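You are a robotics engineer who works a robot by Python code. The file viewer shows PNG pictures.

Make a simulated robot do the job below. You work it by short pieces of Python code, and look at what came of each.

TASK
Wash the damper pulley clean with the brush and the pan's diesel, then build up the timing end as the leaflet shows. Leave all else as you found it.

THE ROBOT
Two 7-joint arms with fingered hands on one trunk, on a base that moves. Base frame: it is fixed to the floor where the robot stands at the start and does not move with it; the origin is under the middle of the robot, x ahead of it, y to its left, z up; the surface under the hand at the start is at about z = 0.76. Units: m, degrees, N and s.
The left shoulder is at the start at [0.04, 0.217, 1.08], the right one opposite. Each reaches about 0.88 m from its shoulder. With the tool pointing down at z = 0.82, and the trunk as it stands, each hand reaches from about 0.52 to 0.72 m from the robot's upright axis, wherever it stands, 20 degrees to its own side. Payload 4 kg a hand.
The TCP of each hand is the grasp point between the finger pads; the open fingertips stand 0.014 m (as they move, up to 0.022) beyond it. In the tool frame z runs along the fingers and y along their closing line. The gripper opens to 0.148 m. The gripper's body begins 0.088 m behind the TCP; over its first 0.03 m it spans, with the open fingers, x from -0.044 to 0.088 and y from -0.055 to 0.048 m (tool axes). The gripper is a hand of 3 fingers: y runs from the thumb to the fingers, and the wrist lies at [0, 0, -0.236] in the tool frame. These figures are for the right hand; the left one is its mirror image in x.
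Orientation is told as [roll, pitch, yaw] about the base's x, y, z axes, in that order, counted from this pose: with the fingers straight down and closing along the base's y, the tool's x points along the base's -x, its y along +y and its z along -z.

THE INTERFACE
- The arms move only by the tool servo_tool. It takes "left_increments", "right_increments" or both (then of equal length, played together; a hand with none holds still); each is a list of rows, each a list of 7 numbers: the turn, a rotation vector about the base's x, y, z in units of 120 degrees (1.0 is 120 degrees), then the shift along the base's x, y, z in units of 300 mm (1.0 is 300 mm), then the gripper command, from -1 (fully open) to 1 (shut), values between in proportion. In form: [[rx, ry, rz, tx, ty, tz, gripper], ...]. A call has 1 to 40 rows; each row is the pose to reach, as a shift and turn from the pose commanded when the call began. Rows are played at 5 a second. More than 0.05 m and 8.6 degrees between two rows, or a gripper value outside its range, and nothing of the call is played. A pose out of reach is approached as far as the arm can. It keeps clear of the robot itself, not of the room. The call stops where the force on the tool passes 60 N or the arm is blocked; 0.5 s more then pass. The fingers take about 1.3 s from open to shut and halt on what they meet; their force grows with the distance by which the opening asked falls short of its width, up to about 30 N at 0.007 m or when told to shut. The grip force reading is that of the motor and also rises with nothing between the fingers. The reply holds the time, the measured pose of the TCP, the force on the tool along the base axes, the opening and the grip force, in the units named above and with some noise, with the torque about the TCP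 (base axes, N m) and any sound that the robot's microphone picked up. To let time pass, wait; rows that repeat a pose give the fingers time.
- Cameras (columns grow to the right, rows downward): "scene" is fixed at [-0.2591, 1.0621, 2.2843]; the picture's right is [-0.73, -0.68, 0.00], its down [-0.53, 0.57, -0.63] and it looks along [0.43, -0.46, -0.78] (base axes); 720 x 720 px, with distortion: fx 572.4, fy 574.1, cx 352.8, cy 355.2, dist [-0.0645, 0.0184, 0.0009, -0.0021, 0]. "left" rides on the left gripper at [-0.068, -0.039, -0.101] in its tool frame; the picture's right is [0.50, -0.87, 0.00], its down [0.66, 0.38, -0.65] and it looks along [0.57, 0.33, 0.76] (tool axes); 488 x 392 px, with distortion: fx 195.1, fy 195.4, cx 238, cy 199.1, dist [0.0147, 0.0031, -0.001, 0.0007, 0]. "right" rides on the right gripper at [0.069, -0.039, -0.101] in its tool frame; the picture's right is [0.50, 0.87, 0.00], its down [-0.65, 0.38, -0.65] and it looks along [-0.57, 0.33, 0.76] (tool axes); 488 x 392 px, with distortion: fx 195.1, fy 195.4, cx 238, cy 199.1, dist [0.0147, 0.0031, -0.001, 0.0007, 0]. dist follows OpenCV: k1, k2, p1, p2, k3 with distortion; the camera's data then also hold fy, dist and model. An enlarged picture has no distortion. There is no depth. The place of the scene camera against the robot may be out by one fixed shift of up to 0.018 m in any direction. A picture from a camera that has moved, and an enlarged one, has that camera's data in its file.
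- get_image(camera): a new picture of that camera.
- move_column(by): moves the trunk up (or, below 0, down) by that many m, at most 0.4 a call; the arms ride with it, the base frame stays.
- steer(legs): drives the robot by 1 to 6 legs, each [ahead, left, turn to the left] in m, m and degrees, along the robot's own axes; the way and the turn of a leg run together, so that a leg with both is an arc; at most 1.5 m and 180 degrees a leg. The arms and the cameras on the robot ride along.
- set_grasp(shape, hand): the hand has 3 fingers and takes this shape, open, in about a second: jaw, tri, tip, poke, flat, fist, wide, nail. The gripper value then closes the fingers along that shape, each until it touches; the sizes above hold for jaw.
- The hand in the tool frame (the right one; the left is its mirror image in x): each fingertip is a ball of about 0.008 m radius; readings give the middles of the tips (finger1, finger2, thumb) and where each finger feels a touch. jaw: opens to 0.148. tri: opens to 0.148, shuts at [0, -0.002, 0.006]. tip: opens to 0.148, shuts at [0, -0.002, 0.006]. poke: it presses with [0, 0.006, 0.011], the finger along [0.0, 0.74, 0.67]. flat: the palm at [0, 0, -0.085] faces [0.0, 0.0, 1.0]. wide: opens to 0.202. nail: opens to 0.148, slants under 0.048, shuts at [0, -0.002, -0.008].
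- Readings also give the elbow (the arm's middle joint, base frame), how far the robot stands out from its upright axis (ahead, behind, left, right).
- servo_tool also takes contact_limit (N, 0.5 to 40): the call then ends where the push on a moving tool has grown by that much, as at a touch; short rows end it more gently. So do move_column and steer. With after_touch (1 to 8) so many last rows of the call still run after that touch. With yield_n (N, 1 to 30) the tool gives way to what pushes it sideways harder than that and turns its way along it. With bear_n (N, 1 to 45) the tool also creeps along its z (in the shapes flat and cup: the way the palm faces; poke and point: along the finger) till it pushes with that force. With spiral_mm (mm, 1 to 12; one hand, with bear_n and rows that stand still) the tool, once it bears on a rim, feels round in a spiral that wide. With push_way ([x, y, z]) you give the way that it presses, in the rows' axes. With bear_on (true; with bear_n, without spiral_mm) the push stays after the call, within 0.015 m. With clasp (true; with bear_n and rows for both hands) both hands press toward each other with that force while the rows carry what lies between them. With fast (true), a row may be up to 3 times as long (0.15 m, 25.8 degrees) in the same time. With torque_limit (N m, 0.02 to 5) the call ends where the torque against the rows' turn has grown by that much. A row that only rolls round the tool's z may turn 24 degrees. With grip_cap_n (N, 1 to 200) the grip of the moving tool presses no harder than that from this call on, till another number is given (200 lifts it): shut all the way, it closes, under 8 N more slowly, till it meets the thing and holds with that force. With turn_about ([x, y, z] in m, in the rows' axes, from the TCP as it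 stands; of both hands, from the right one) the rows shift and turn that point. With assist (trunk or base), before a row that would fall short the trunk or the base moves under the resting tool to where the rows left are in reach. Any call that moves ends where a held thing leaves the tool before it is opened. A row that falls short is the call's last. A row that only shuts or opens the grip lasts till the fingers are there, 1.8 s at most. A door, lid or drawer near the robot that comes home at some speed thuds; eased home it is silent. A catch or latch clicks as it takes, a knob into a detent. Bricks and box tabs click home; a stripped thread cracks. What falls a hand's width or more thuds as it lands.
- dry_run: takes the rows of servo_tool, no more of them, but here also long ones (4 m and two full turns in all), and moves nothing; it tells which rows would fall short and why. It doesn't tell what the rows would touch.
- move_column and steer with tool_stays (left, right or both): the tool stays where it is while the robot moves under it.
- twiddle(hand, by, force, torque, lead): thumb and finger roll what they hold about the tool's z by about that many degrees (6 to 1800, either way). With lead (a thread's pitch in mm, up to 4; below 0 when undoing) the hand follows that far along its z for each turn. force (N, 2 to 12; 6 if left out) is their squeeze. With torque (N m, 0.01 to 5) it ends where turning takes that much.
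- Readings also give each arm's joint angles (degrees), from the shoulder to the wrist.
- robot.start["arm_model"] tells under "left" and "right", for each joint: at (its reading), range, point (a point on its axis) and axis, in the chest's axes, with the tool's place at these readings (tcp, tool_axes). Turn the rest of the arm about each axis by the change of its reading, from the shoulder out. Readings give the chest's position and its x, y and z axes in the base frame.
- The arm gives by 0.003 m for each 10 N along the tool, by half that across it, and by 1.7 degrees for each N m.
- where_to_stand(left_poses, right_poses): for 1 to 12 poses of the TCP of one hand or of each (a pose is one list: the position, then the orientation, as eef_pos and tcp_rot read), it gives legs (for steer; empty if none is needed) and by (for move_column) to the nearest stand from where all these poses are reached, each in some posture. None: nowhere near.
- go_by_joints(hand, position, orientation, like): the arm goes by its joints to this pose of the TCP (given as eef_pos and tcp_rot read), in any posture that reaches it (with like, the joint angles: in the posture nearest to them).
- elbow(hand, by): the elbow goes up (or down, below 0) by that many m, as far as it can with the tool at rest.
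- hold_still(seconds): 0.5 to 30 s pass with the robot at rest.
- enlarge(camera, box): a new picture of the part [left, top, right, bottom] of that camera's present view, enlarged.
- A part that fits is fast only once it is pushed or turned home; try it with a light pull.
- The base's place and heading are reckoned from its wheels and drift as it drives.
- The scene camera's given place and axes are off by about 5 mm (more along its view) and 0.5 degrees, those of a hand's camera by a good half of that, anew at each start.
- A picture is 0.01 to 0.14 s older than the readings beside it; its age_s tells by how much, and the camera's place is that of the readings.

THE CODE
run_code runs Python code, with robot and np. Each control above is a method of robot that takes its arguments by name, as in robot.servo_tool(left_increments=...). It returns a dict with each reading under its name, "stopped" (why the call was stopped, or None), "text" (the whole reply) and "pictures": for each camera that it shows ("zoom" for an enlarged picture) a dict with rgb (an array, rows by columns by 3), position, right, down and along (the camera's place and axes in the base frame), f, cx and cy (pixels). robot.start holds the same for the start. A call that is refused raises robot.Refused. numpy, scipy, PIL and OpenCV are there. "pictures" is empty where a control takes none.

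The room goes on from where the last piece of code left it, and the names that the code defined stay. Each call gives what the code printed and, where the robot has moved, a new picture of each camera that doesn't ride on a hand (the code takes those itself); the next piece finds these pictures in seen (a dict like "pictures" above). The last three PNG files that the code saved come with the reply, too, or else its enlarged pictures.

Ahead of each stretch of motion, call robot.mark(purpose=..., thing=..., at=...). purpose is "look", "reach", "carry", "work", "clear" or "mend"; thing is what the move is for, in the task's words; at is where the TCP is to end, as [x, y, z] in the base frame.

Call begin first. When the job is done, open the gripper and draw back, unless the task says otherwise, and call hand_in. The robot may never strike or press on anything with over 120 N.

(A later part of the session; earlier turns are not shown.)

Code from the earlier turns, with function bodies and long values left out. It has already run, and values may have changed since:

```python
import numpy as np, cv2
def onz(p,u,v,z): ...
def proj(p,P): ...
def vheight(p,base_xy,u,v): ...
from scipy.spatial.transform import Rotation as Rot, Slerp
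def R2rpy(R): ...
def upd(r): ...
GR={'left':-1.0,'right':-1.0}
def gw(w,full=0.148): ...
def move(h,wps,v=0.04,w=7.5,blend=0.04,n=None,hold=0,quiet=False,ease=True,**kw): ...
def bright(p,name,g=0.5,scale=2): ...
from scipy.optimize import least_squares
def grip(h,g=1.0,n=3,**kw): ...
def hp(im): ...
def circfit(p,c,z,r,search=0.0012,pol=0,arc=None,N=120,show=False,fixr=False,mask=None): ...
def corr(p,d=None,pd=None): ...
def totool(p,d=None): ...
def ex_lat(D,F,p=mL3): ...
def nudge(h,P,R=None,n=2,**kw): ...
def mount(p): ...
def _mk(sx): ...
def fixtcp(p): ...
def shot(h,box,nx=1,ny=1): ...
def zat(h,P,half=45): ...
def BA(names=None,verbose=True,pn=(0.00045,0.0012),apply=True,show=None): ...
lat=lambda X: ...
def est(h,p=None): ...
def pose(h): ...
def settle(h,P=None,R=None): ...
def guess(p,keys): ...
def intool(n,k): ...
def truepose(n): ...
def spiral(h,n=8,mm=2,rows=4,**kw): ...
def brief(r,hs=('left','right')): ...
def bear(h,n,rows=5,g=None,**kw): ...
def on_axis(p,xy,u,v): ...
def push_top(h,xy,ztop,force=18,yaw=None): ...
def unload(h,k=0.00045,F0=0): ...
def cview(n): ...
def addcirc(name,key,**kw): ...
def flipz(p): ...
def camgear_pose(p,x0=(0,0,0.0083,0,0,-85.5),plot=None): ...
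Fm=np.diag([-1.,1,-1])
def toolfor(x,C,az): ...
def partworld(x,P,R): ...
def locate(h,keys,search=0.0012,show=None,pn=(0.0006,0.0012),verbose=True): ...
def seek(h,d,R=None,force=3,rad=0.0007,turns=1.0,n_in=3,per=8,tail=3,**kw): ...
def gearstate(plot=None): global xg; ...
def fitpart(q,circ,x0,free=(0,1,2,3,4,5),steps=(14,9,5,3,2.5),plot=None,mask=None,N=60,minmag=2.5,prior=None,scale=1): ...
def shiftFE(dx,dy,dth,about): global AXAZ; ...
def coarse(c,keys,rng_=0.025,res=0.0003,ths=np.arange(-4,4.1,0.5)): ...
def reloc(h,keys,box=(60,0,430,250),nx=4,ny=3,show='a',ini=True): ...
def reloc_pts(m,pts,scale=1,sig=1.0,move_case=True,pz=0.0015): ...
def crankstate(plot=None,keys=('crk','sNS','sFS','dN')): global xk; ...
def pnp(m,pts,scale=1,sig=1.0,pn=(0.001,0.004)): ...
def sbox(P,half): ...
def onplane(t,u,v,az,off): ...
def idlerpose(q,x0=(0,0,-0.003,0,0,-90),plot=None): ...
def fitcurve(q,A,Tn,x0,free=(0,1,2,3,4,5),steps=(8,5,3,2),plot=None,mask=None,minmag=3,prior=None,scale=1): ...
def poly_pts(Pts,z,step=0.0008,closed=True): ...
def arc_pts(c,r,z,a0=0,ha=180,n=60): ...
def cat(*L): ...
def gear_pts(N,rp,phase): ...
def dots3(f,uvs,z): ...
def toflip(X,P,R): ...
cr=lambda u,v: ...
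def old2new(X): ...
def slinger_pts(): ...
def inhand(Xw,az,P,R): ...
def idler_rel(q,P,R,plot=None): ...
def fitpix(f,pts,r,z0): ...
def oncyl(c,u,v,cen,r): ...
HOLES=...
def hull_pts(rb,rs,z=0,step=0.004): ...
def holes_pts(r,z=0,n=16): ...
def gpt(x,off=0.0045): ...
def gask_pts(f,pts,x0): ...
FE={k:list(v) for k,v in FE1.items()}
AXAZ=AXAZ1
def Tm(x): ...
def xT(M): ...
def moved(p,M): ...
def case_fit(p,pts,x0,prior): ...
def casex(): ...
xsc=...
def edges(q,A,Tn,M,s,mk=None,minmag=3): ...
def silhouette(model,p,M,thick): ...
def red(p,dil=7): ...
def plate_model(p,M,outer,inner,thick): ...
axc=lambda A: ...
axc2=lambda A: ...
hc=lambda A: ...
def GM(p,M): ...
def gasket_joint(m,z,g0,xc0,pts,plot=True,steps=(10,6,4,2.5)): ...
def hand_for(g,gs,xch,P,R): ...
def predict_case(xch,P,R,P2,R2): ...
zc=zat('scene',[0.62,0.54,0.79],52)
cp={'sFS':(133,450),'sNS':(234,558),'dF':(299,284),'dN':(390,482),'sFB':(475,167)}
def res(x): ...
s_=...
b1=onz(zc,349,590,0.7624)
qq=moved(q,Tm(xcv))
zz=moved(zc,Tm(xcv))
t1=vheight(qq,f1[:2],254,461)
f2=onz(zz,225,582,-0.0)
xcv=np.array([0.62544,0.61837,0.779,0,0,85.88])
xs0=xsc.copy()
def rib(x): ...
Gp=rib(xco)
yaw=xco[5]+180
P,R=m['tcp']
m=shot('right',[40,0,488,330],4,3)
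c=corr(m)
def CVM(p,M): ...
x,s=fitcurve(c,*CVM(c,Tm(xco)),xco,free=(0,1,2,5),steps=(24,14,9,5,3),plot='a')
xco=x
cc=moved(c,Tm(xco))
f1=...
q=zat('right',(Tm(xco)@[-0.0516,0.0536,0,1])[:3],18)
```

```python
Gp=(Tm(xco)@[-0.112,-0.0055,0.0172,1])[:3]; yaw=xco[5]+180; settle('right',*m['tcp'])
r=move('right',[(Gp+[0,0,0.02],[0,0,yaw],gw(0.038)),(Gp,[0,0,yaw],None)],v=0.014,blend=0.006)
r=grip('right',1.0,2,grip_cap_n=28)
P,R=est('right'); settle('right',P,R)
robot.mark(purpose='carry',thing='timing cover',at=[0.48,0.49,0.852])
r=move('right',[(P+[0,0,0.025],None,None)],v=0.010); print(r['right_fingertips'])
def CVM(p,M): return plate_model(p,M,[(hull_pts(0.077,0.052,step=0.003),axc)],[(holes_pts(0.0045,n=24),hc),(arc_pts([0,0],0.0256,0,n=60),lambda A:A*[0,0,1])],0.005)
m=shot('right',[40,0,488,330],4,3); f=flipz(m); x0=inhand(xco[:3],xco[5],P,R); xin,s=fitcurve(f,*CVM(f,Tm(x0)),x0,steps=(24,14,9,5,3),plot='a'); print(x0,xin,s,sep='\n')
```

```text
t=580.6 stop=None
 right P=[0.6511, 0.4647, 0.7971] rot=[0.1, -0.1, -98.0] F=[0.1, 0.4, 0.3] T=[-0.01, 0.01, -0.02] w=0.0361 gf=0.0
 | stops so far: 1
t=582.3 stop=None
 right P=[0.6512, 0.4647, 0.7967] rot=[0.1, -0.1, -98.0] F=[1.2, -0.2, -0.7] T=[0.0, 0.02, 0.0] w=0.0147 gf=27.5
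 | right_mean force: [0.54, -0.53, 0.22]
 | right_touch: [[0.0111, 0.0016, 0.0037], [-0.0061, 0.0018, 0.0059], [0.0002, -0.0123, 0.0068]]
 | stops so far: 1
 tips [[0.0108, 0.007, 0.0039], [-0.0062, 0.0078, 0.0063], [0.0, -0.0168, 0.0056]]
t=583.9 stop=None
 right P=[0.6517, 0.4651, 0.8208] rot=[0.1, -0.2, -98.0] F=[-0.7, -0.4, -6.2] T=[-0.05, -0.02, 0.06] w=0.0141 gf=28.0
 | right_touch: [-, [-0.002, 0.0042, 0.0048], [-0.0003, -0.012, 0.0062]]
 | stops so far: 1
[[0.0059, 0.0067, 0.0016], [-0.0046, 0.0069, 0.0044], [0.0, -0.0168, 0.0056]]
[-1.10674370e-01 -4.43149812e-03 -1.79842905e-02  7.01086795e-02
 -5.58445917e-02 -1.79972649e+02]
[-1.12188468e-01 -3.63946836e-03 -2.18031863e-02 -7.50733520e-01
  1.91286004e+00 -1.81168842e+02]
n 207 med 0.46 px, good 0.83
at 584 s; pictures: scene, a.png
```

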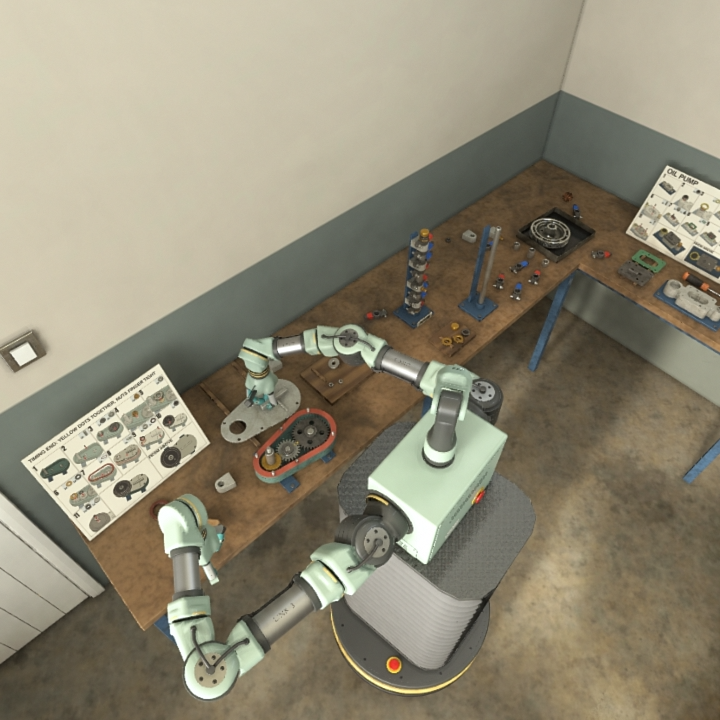

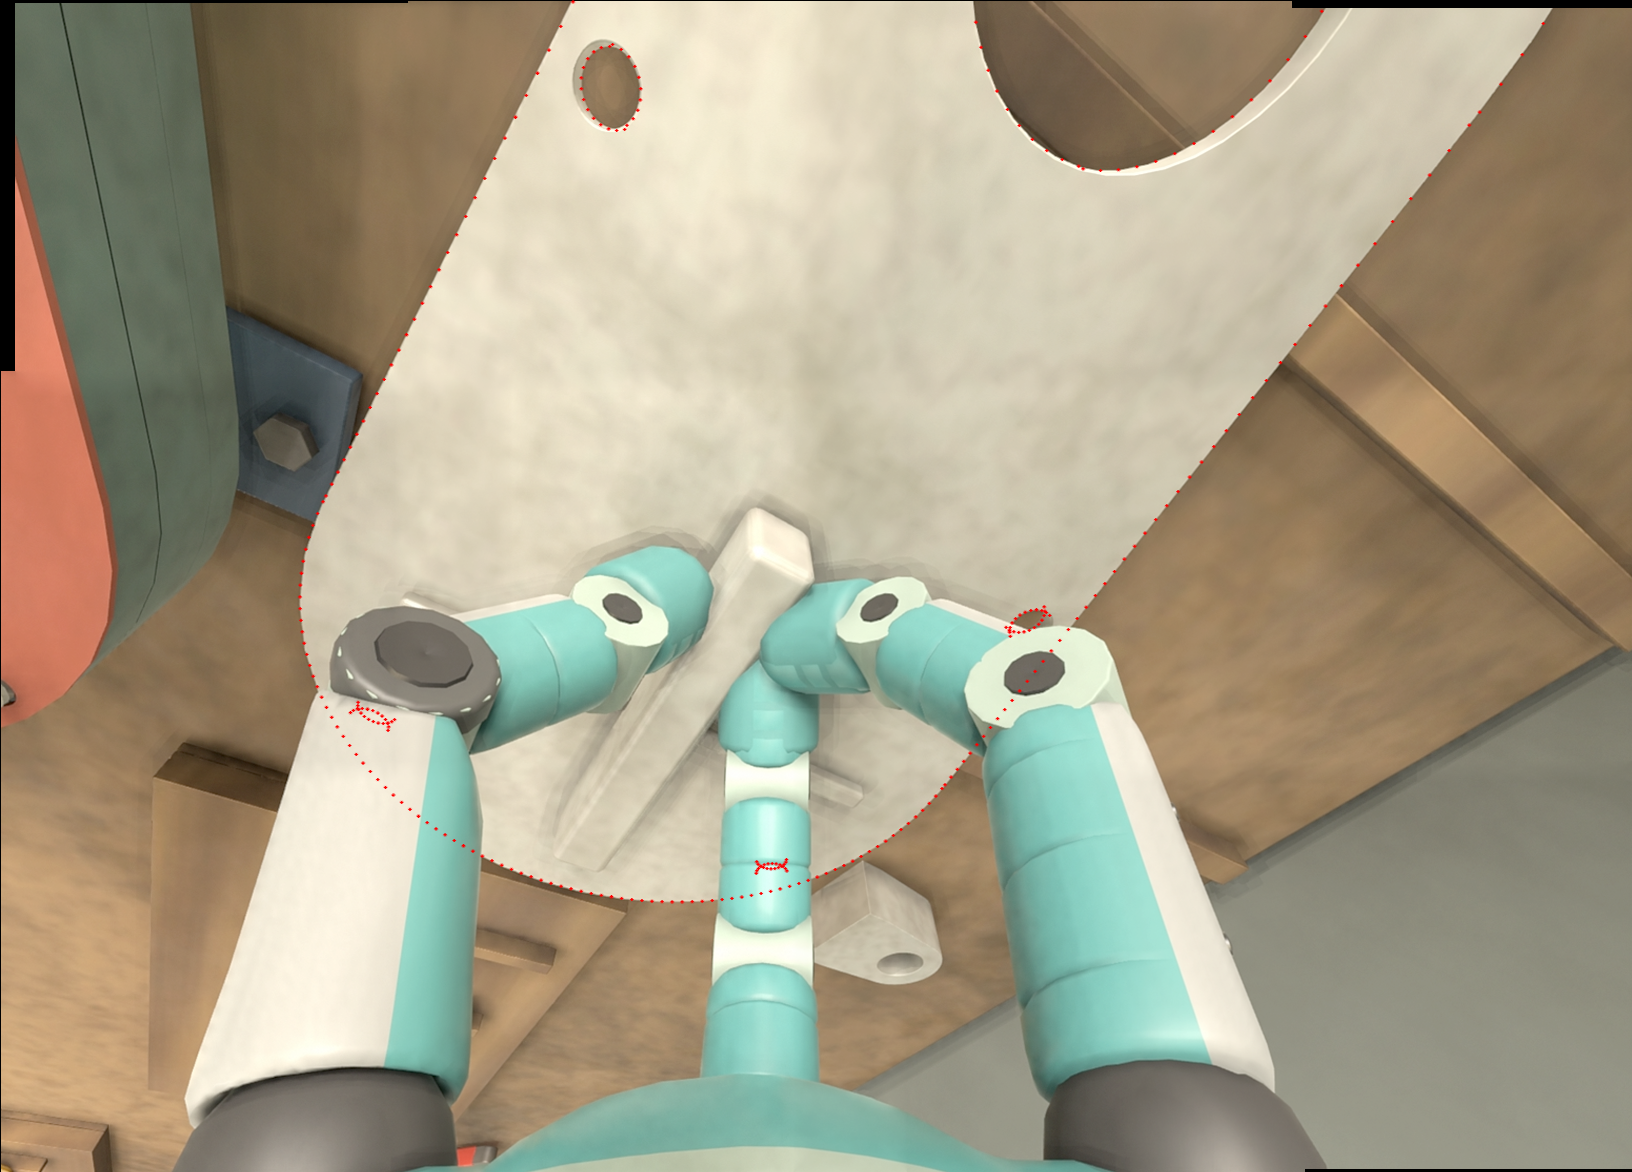

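```python
xin0=xin.copy(); P,R=m['tcp']; settle('right',P,R); Xw,ew=partworld(xin,P,R)
Pg,Rg=toolfor(xin,[Xw[0]-0.01,Xw[1],0.865],AXAZ)
r=move('right',[(Pg,Rg,None)],v=0.02); print(r['right_fingertips'])
m=shot('right',[40,0,488,330],4,3); f=flipz(m); xin,s=fitcurve(f,*CVM(f,Tm(xin)),xin,steps=(24,14,9,5,3),plot='a'); print(xin0,xin,s,sep='\n')
```

```text
t=585.5 stop=None
 right P=[0.6437, 0.4652, 0.883] rot=[-0.7, 1.9, -97.3] F=[0.4, 0.1, -6.0] T=[-0.03, -0.02, 0.0] w=0.0137 gf=27.9
 | right_touch: [-, [-0.0036, 0.0016, 0.0063], [-0.0012, -0.0129, 0.006]]
 | stops so far: 1
[[0.003, 0.0075, 0.0009], [-0.0064, 0.0049, 0.0054], [0.0003, -0.0176, 0.0056]]
[-1.12188468e-01 -3.63946836e-03 -2.18031863e-02 -7.50733520e-01
  1.91286004e+00 -1.81168842e+02]
[-1.10939575e-01 -2.72391347e-03 -1.43928168e-02 -3.95925358e+00
 -1.08034134e+00 -1.81981519e+02]
n 96 med 1.39 px, good 0.40
at 586 s; pictures: scene, a.png
```

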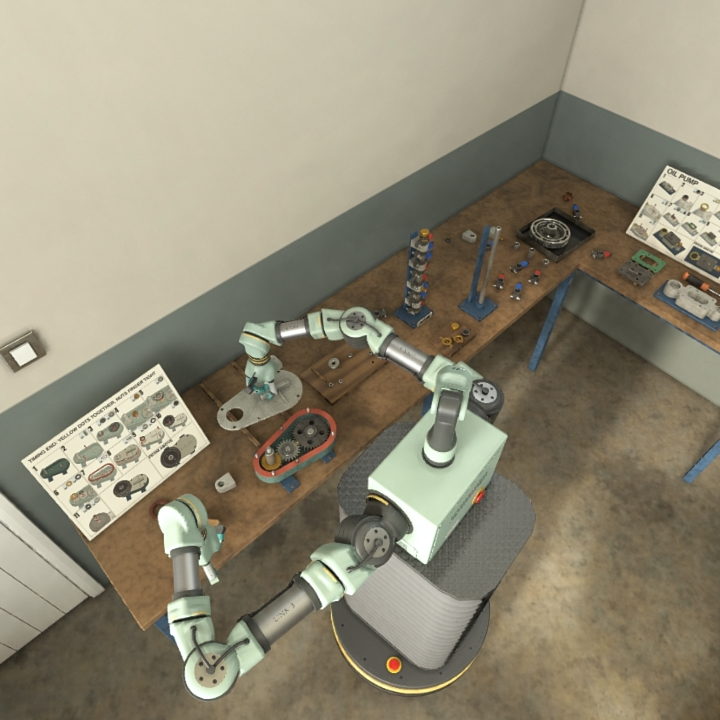

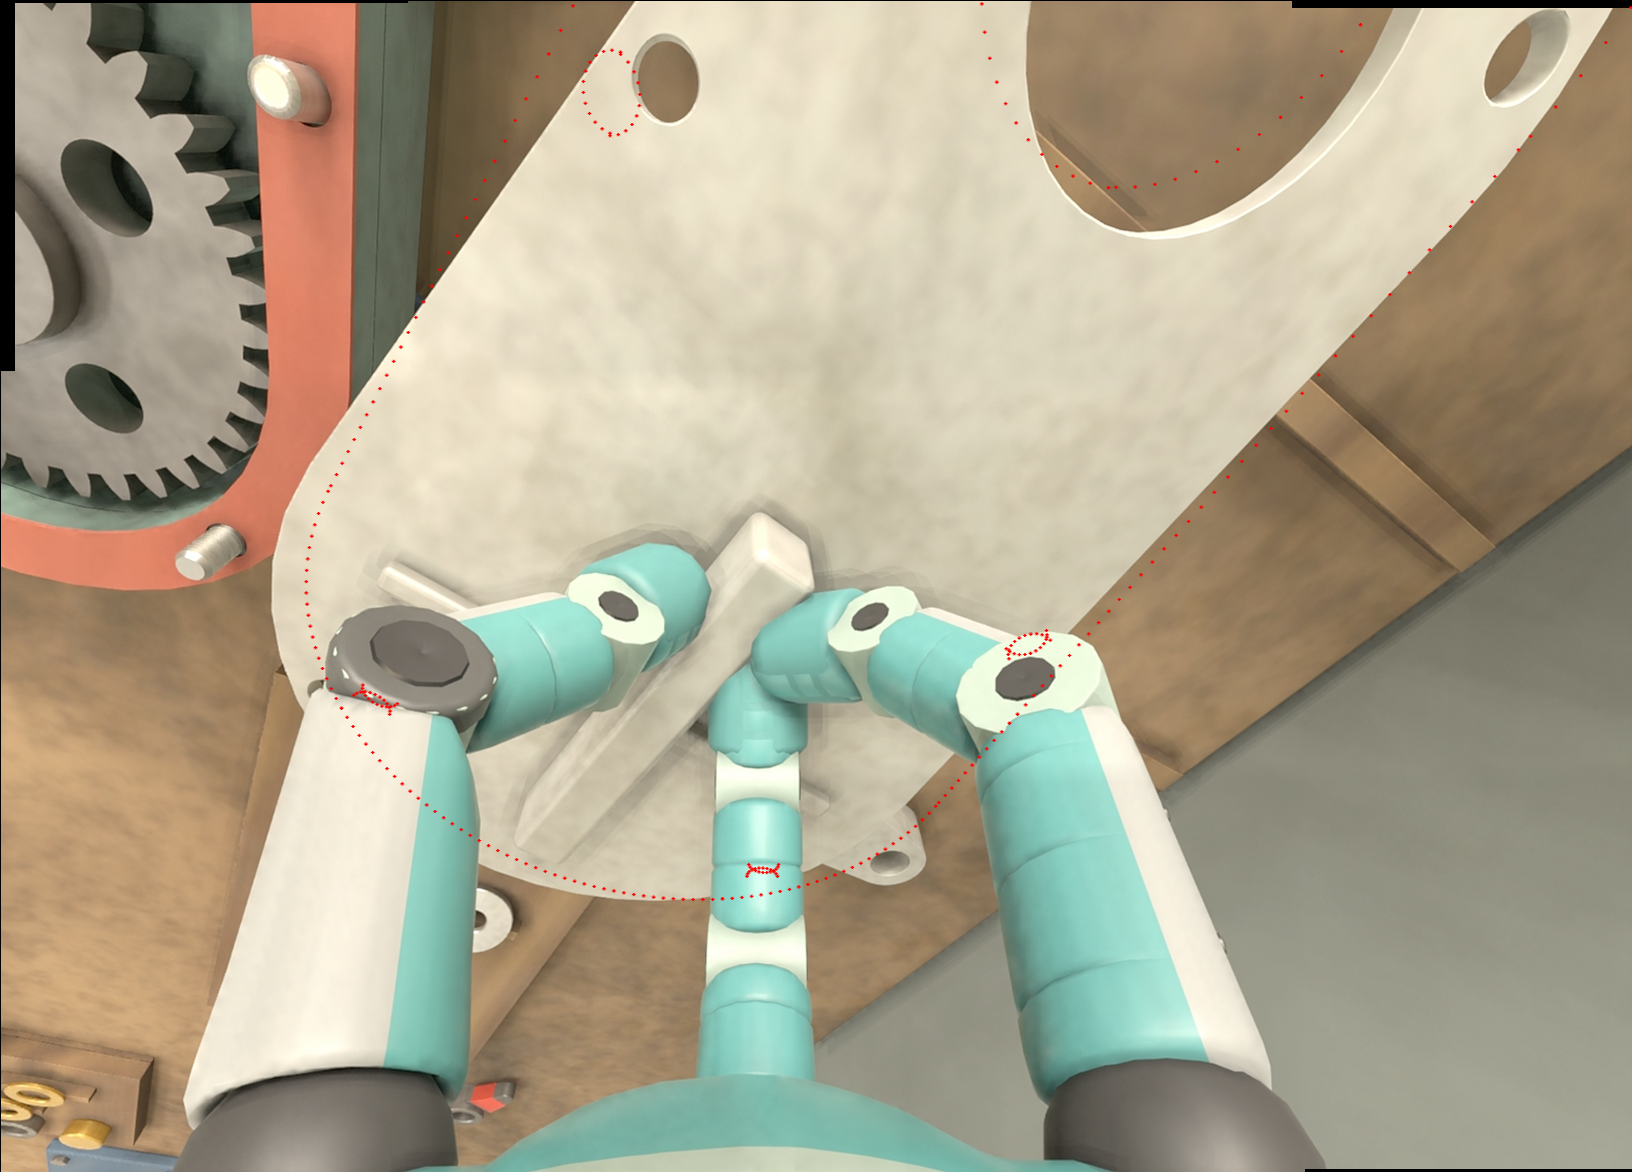

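```python
def cov_pts(f,pts,x0,ref=(-0.111,0,0.011)):
    def res(x):
        M=Tm(x); return np.r_[np.ravel([np.ravel(proj(f,(M@[*k,1])[:3]))-u for k,u in pts]),((M-Tm(x0))@[*ref,1])[:3]/0.002]
    s=least_squares(res,x0,x_scale=[1e-3]*3+[1]*3); return s.x,np.abs(s.fun).max()
x,e_=cov_pts(f,[((-0.0516,0.0536,0),(666,80)),((0.022,-0.038,0),(1527,58)),((-0.0925,0.006,0),(757,512)),((-0.189,0.006,0.0165),(516,843))],xin0); print(x,e_)
xin,s=fitcurve(f,*CVM(f,Tm(x)),x,steps=(24,14,9,5,3),plot='a'); print(xin,s)
Mi=np.linalg.inv(Tm(xin))
for t_ in([-0.0036,0.0016,0.0063],[-0.0012,-0.0129,0.006]): print((Mi@np.r_[Fm@t_,1])[:3].round(4))
```

```text
[-1.10278836e-01  8.31049804e-03 -2.19910118e-02  9.75167026e-01
  2.19825183e+00 -1.87655373e+02] 2.063275056323505
[-1.10088606e-01  8.29071553e-03 -2.33688414e-02 -4.79393708e-01
  2.59380669e+00 -1.87733074e+02] n 235 med 0.40 px, good 0.78
[-0.1142 -0.0088  0.0118]
[-0.1138  0.0059  0.0123]
at 586 s; pictures: a.png
```

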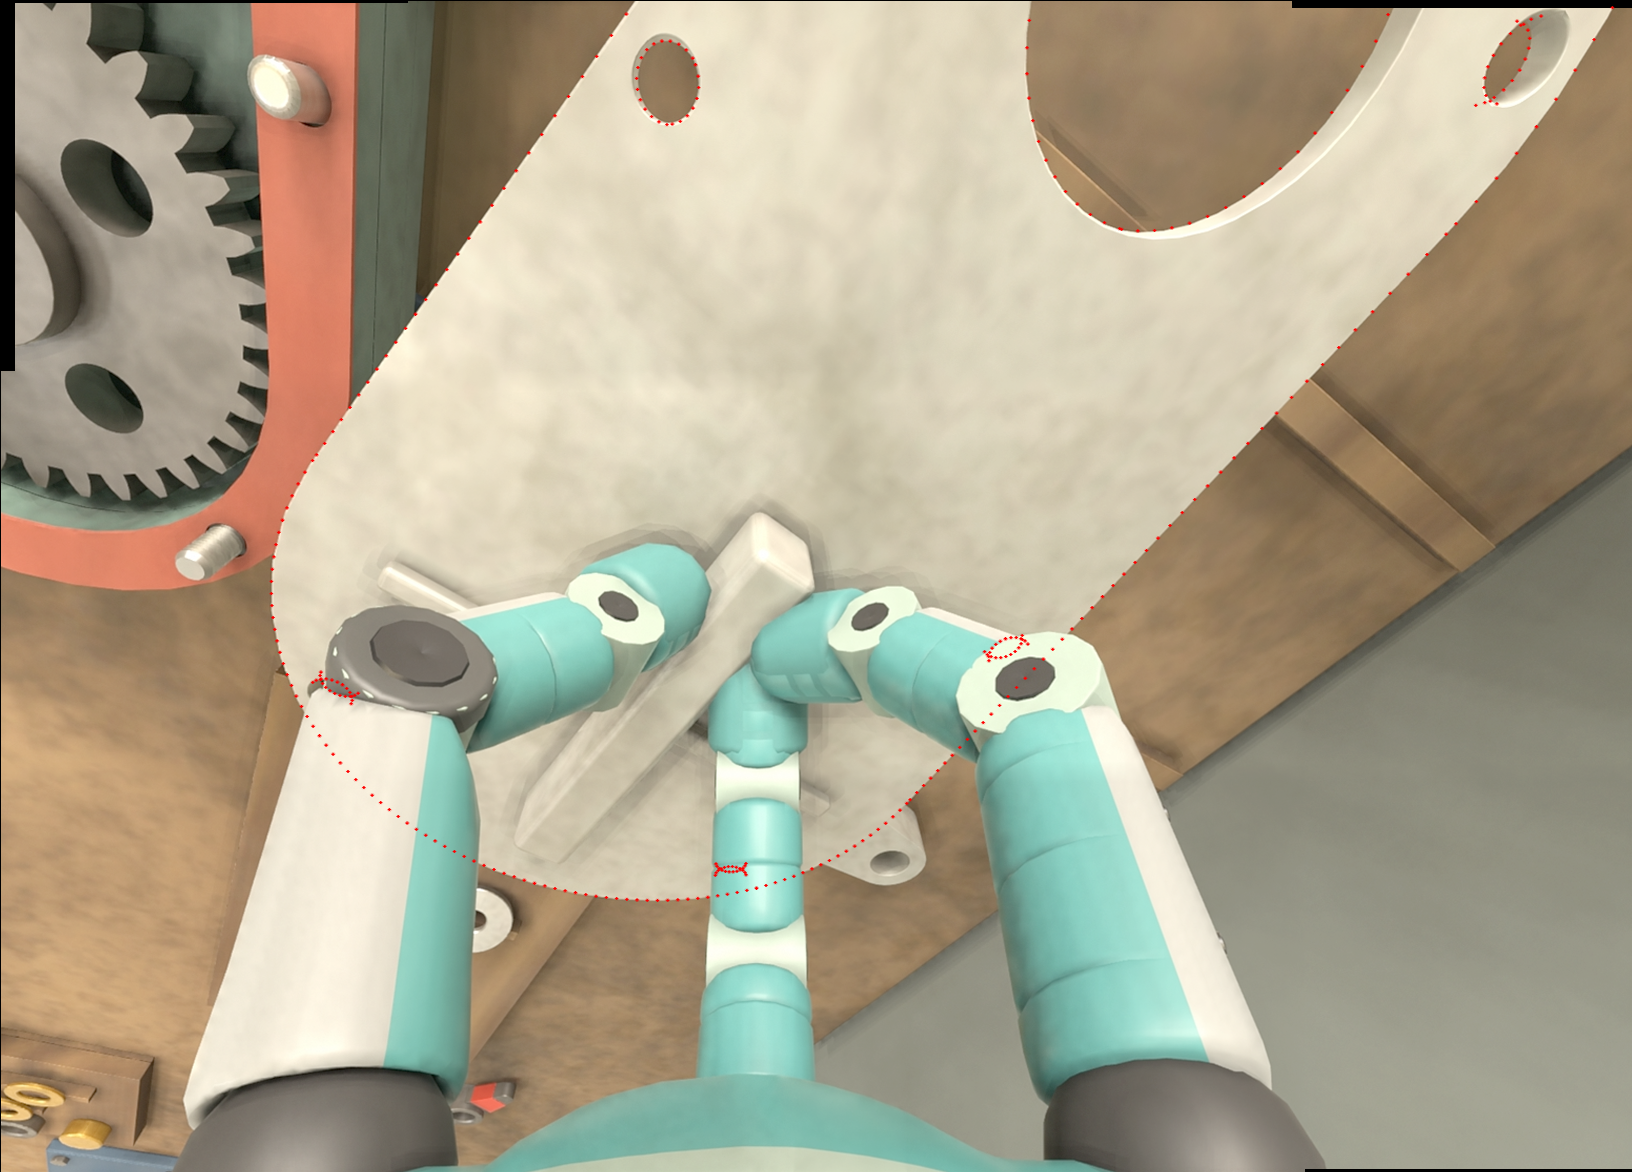

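```python
xin0=xin.copy(); P,R=m['tcp']; settle('right',P,R); K=np.array(FE['crk'][:3])
Pg,Rg=toolfor(xin,[K[0],K[1],0.922],AXAZ); print(Pg,R2rpy(Rg))
r=move('right',[([P[0]-0.03,P[1],Pg[2]+0.008],Rg,None),(Pg+[0,0,0.008],Rg,None),(Pg,Rg,None)],v=0.028,blend=0.03); print(r['right_fingertips'])
m=shot('right',[40,0,488,330],4,3); f=flipz(m); xin,s=fitcurve(f,*CVM(f,Tm(xin)),xin,steps=(24,14,9,5,3),plot='a'); print(xin0,xin,s,sep='\n'); print(partworld(xin,*m['tcp']),K,AXAZ)
z=zat('scene',[0.45,0.55,0.86],55); bright(z,'b',0.8,1)
```

```text
[0.48340711 0.49417212 0.94030181] [ -0.12627544   2.63468408 -90.50227116]
t=588.2 stop=None
 right P=[0.4827, 0.4936, 0.9425] rot=[0.0, 2.6, -90.8] F=[-0.1, 0.0, -5.8] T=[-0.03, -0.01, 0.0] w=0.0137 gf=27.7
 | right_touch: [-, [-0.0092, 0.0023, 0.0064], [-0.0017, -0.013, 0.0059]]
 | stops so far: 1
[[-0.0035, 0.0066, -0.0021], [-0.0119, 0.0029, 0.0067], [-0.0007, -0.0172, 0.0046]]
[-1.10088606e-01  8.29071553e-03 -2.33688414e-02 -4.79393708e-01
  2.59380669e+00 -1.87733074e+02]
[-1.10668355e-01  8.91216201e-03 -2.18866260e-02  2.36221426e-01
  2.18321802e+00 -1.87389563e+02]
n 84 med 1.50 px, good 0.38
(array([0.4933388 , 0.60621261, 0.9257513 ]), array([ 0.68422358, -0.36980965, 81.92467134])) [0.49261944 0.60514291 0.90103169] 81.7784120131673
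at 588 s; pictures: scene, a.png, b.png
```

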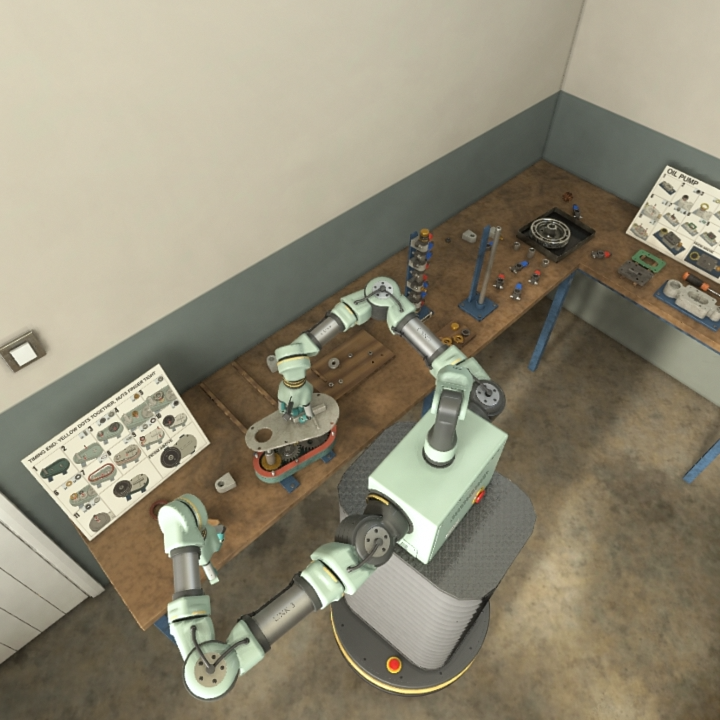

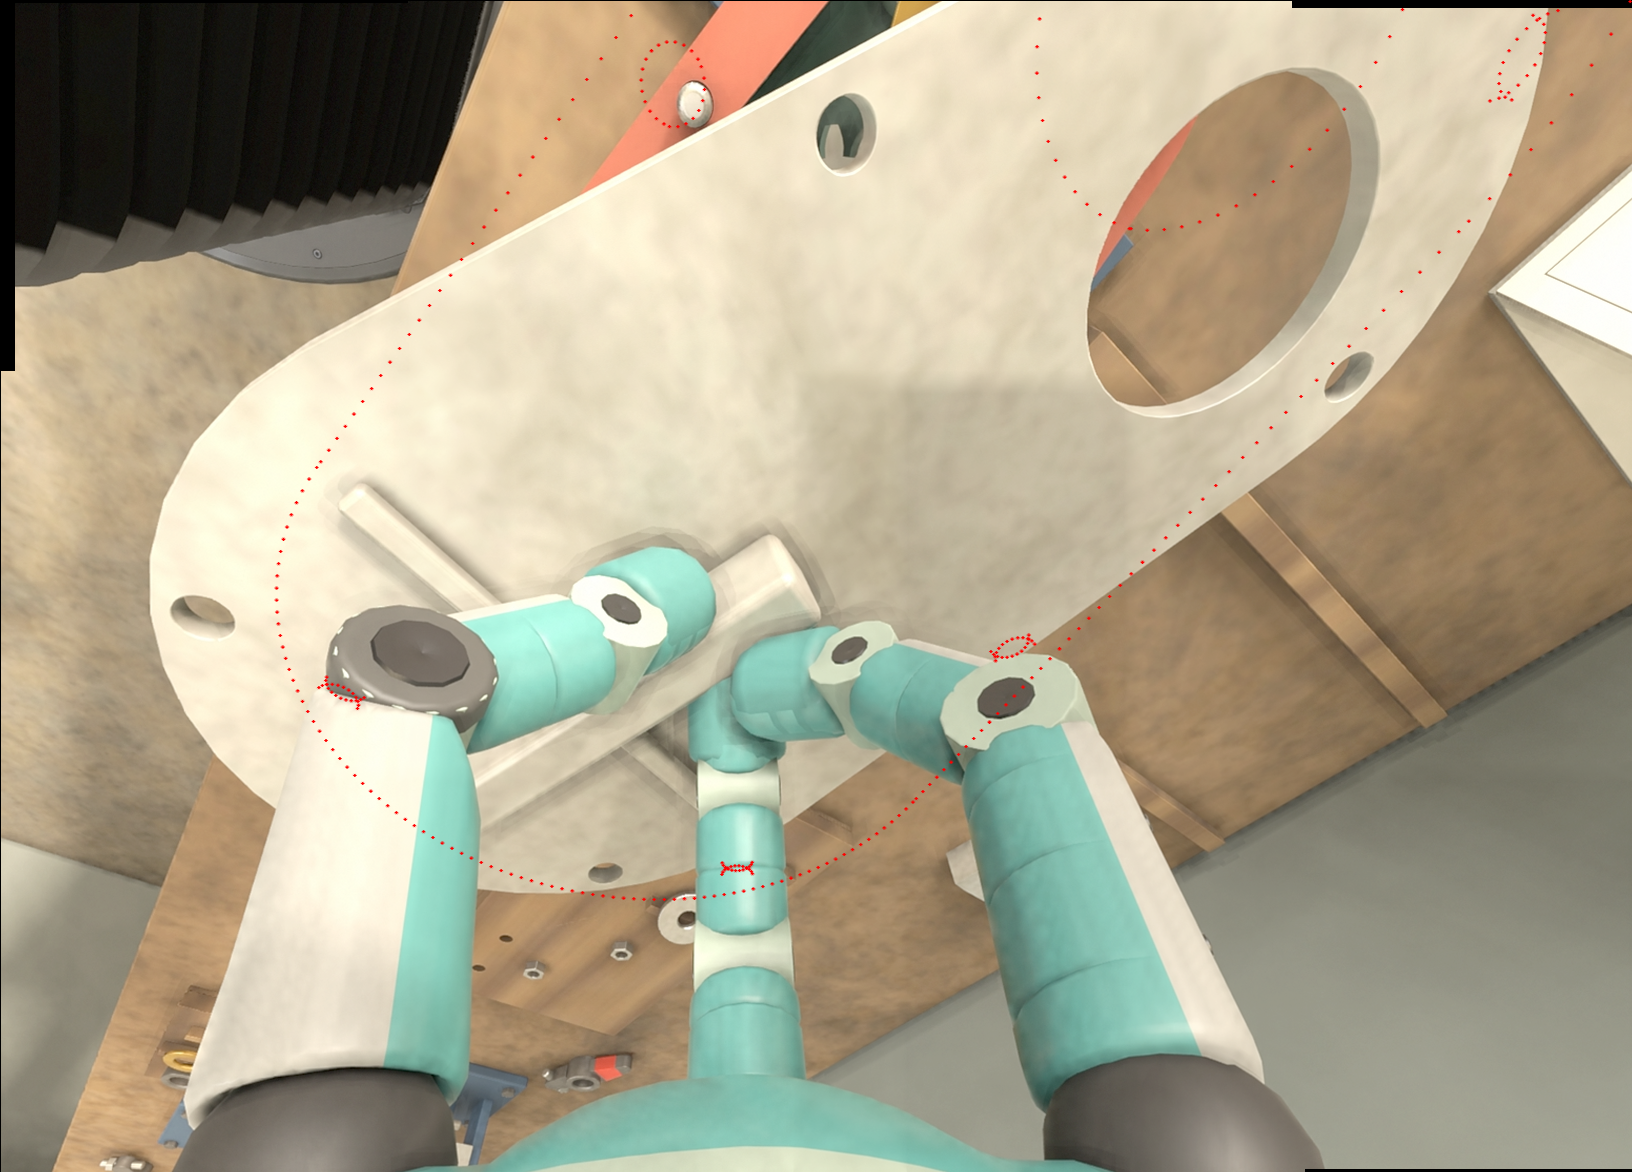

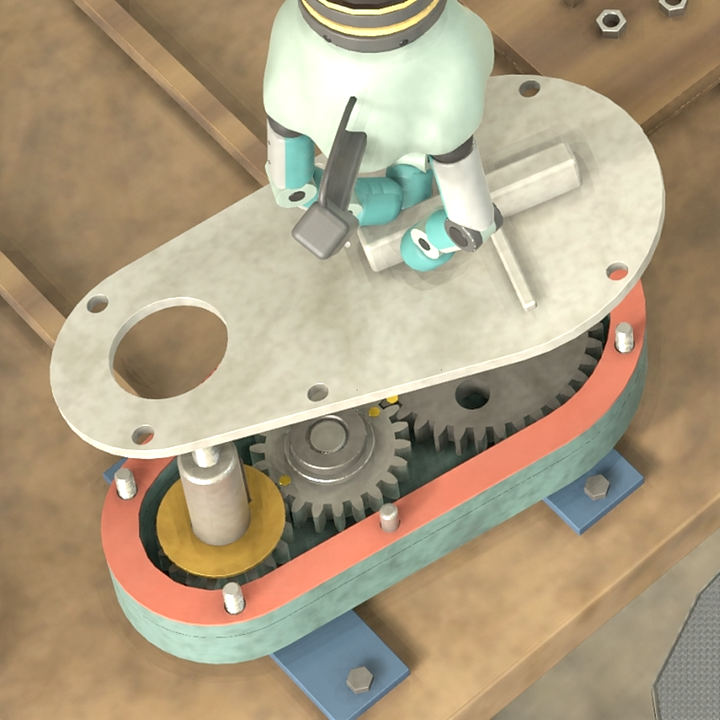

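```python
x,e_=cov_pts(f,[((-0.0516,0.0536,0),(846,134)),((0.022,-0.038,0),(1349,377)),((-0.1867,0.0565,0),(202,617)),((-0.1867,-0.0565,0),(605,873))],xin0); print(x,e_)
xin,s=fitcurve(f,*CVM(f,Tm(x)),x,steps=(14,9,5,3)); print(xin,s)
r=upd(robot.hold_still(seconds=1)); brief(r,('right',)); print(r['right_fingertips'])
m=shot('right',[40,0,488,330],4,3); f=flipz(m); x2,s=fitcurve(f,*CVM(f,Tm(xin)),xin,steps=(24,14,9,5,3),plot='a'); print(x2,s)
```

```text
[-9.30334966e-02  4.34822242e-02 -3.79226181e-02  6.14711043e+00
  9.63283050e+00 -2.07990167e+02] 1.6269160957519888
[-9.28930782e-02  4.32671993e-02 -3.82998443e-02  6.05058950e+00
  9.59670302e+00 -2.07893005e+02] n 302 med 0.28 px, good 0.81
t=589.2 stop=None
 right P=[0.4825, 0.4936, 0.9424] rot=[-0.2, 2.6, -90.6] F=[-0.3, -0.2, -6.2] T=[-0.01, -0.05, 0.03] w=0.0136 gf=28.1
 | right_mean force: [-0.03, -0.24, -5.68]
 | right_touch: [-, [-0.0095, 0.0037, 0.0065], [-0.0022, -0.0127, 0.0063]]
 | stops so far: 1
[[-0.004, 0.0082, -0.0021], [-0.0109, 0.004, 0.0068], [0.0004, -0.0164, 0.0048]]
[-9.41148378e-02  4.18339113e-02 -3.89898730e-02  7.49171257e+00
  9.97531307e+00 -2.06729874e+02] n 301 med 0.29 px, good 0.78
at 589 s; pictures: scene, a.png
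```

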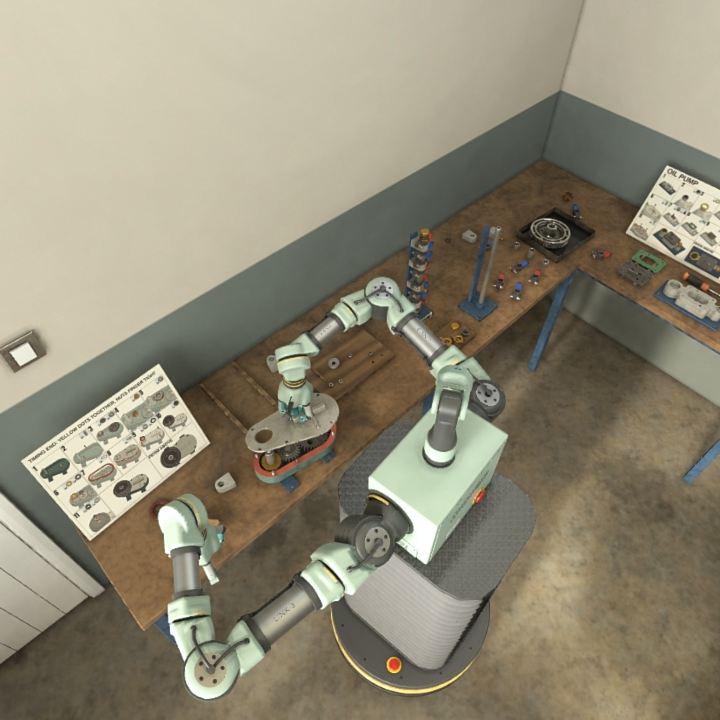

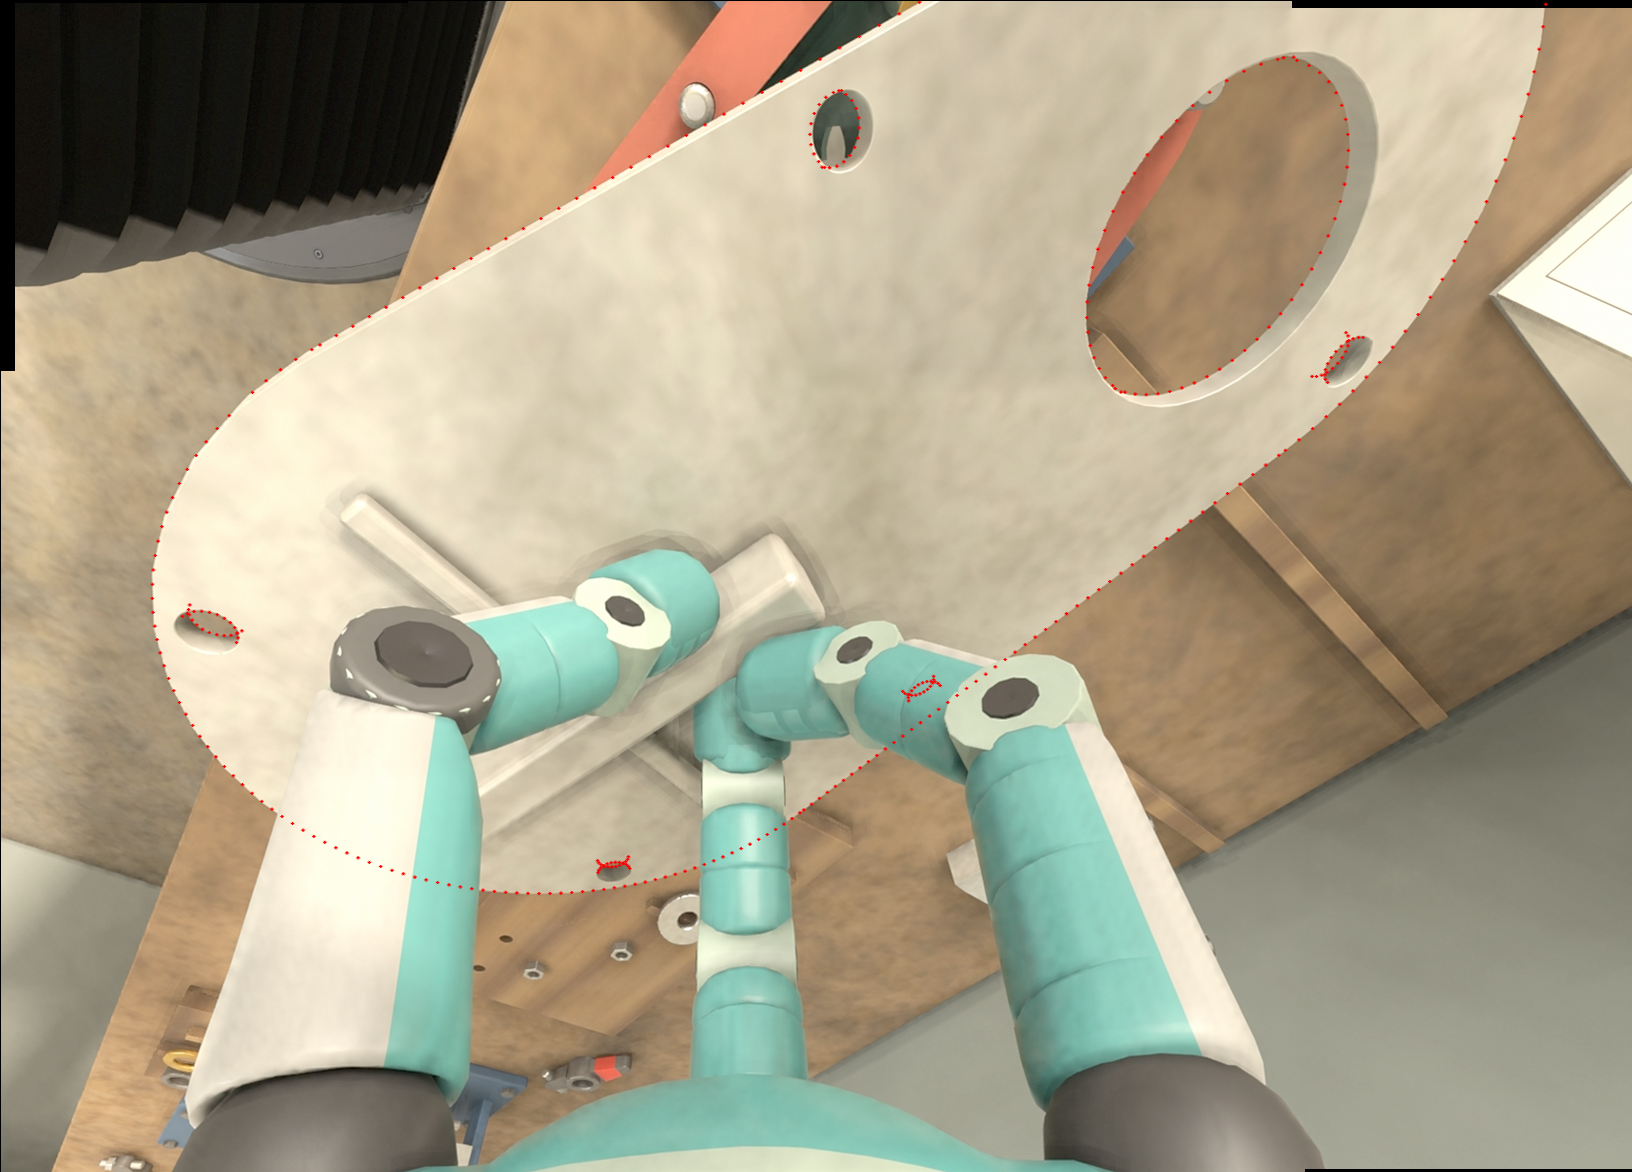

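```python
xin=x2; Mi=np.linalg.inv(Tm(xin))
for t_ in([-0.0095,0.0037,0.0065],[-0.0022,-0.0127,0.0063]): print((Mi@np.r_[Fm@t_,1])[:3].round(4))
P,R=m['tcp']; settle('right',P,R); Xw,ew=partworld(xin,P,R); print(Xw,ew)
Pg,Rg=toolfor(xin,[K[0],K[1],0.916],AXAZ); R1=Rot.from_euler('z',ew[2]-AXAZ,degrees=True).as_matrix()@Rg; print(Pg,R2rpy(Rg))
robot.mark(purpose='mend',thing='timing cover',at=Pg.round(3).tolist())
r=move('right',[(P+[0,0,0.003],R1,None),(Pg,Rg,None)],v=0.02,w=5,blend=0.004); print(r['right_fingertips'])
m=shot('right',[40,0,488,330],4,3); f=flipz(m); xin0=xin.copy(); xin,s=fitcurve(f,*CVM(f,Tm(xin)),xin,steps=(30,20,14,9,5,3),plot='a'); print(xin0,xin,s,sep='\n'); print(partworld(xin,*m['tcp']),K,AXAZ)
z=zat('scene',[0.45,0.55,0.86],55); bright(z,'b',0.8,1)
```

```text
[-0.1137 -0.0107  0.0145]
[-0.1145  0.007   0.0122]
[0.52580194 0.59010719 0.90778703] [ 8.80850534  7.73609003 62.82379231]
[0.47938412 0.4978605  0.93705233] [ 11.21980178   5.43680211 -70.3025451 ]
t=591.7 stop=None
 right P=[0.4783, 0.4957, 0.9358] rot=[11.2, 5.4, -70.1] F=[0.0, 0.2, -5.6] T=[-0.03, -0.01, -0.01] w=0.0130 gf=27.9
 | right_touch: [-, [-0.0081, 0.0055, 0.0071], [-0.0022, -0.0114, 0.0063]]
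 | stops so far: 1
[[-0.0035, 0.009, -0.0026], [-0.0115, 0.0058, 0.0068], [0.0002, -0.0147, 0.0049]]
[-9.41148378e-02  4.18339113e-02 -3.89898730e-02  7.49171257e+00
  9.97531307e+00 -2.06729874e+02]
[-9.67699425e-02  3.80316951e-02 -3.72946913e-02  9.74012865e+00
  1.01571562e+01 -2.04071466e+02]
n 253 med 1.16 px, good 0.45
(array([0.48726288, 0.60430601, 0.91479793]), array([ 1.78873363,  0.43559641, 84.5082071 ])) [0.49261944 0.60514291 0.90103169] 81.7784120131673
at 592 s; pictures: scene, a.png, b.png
```

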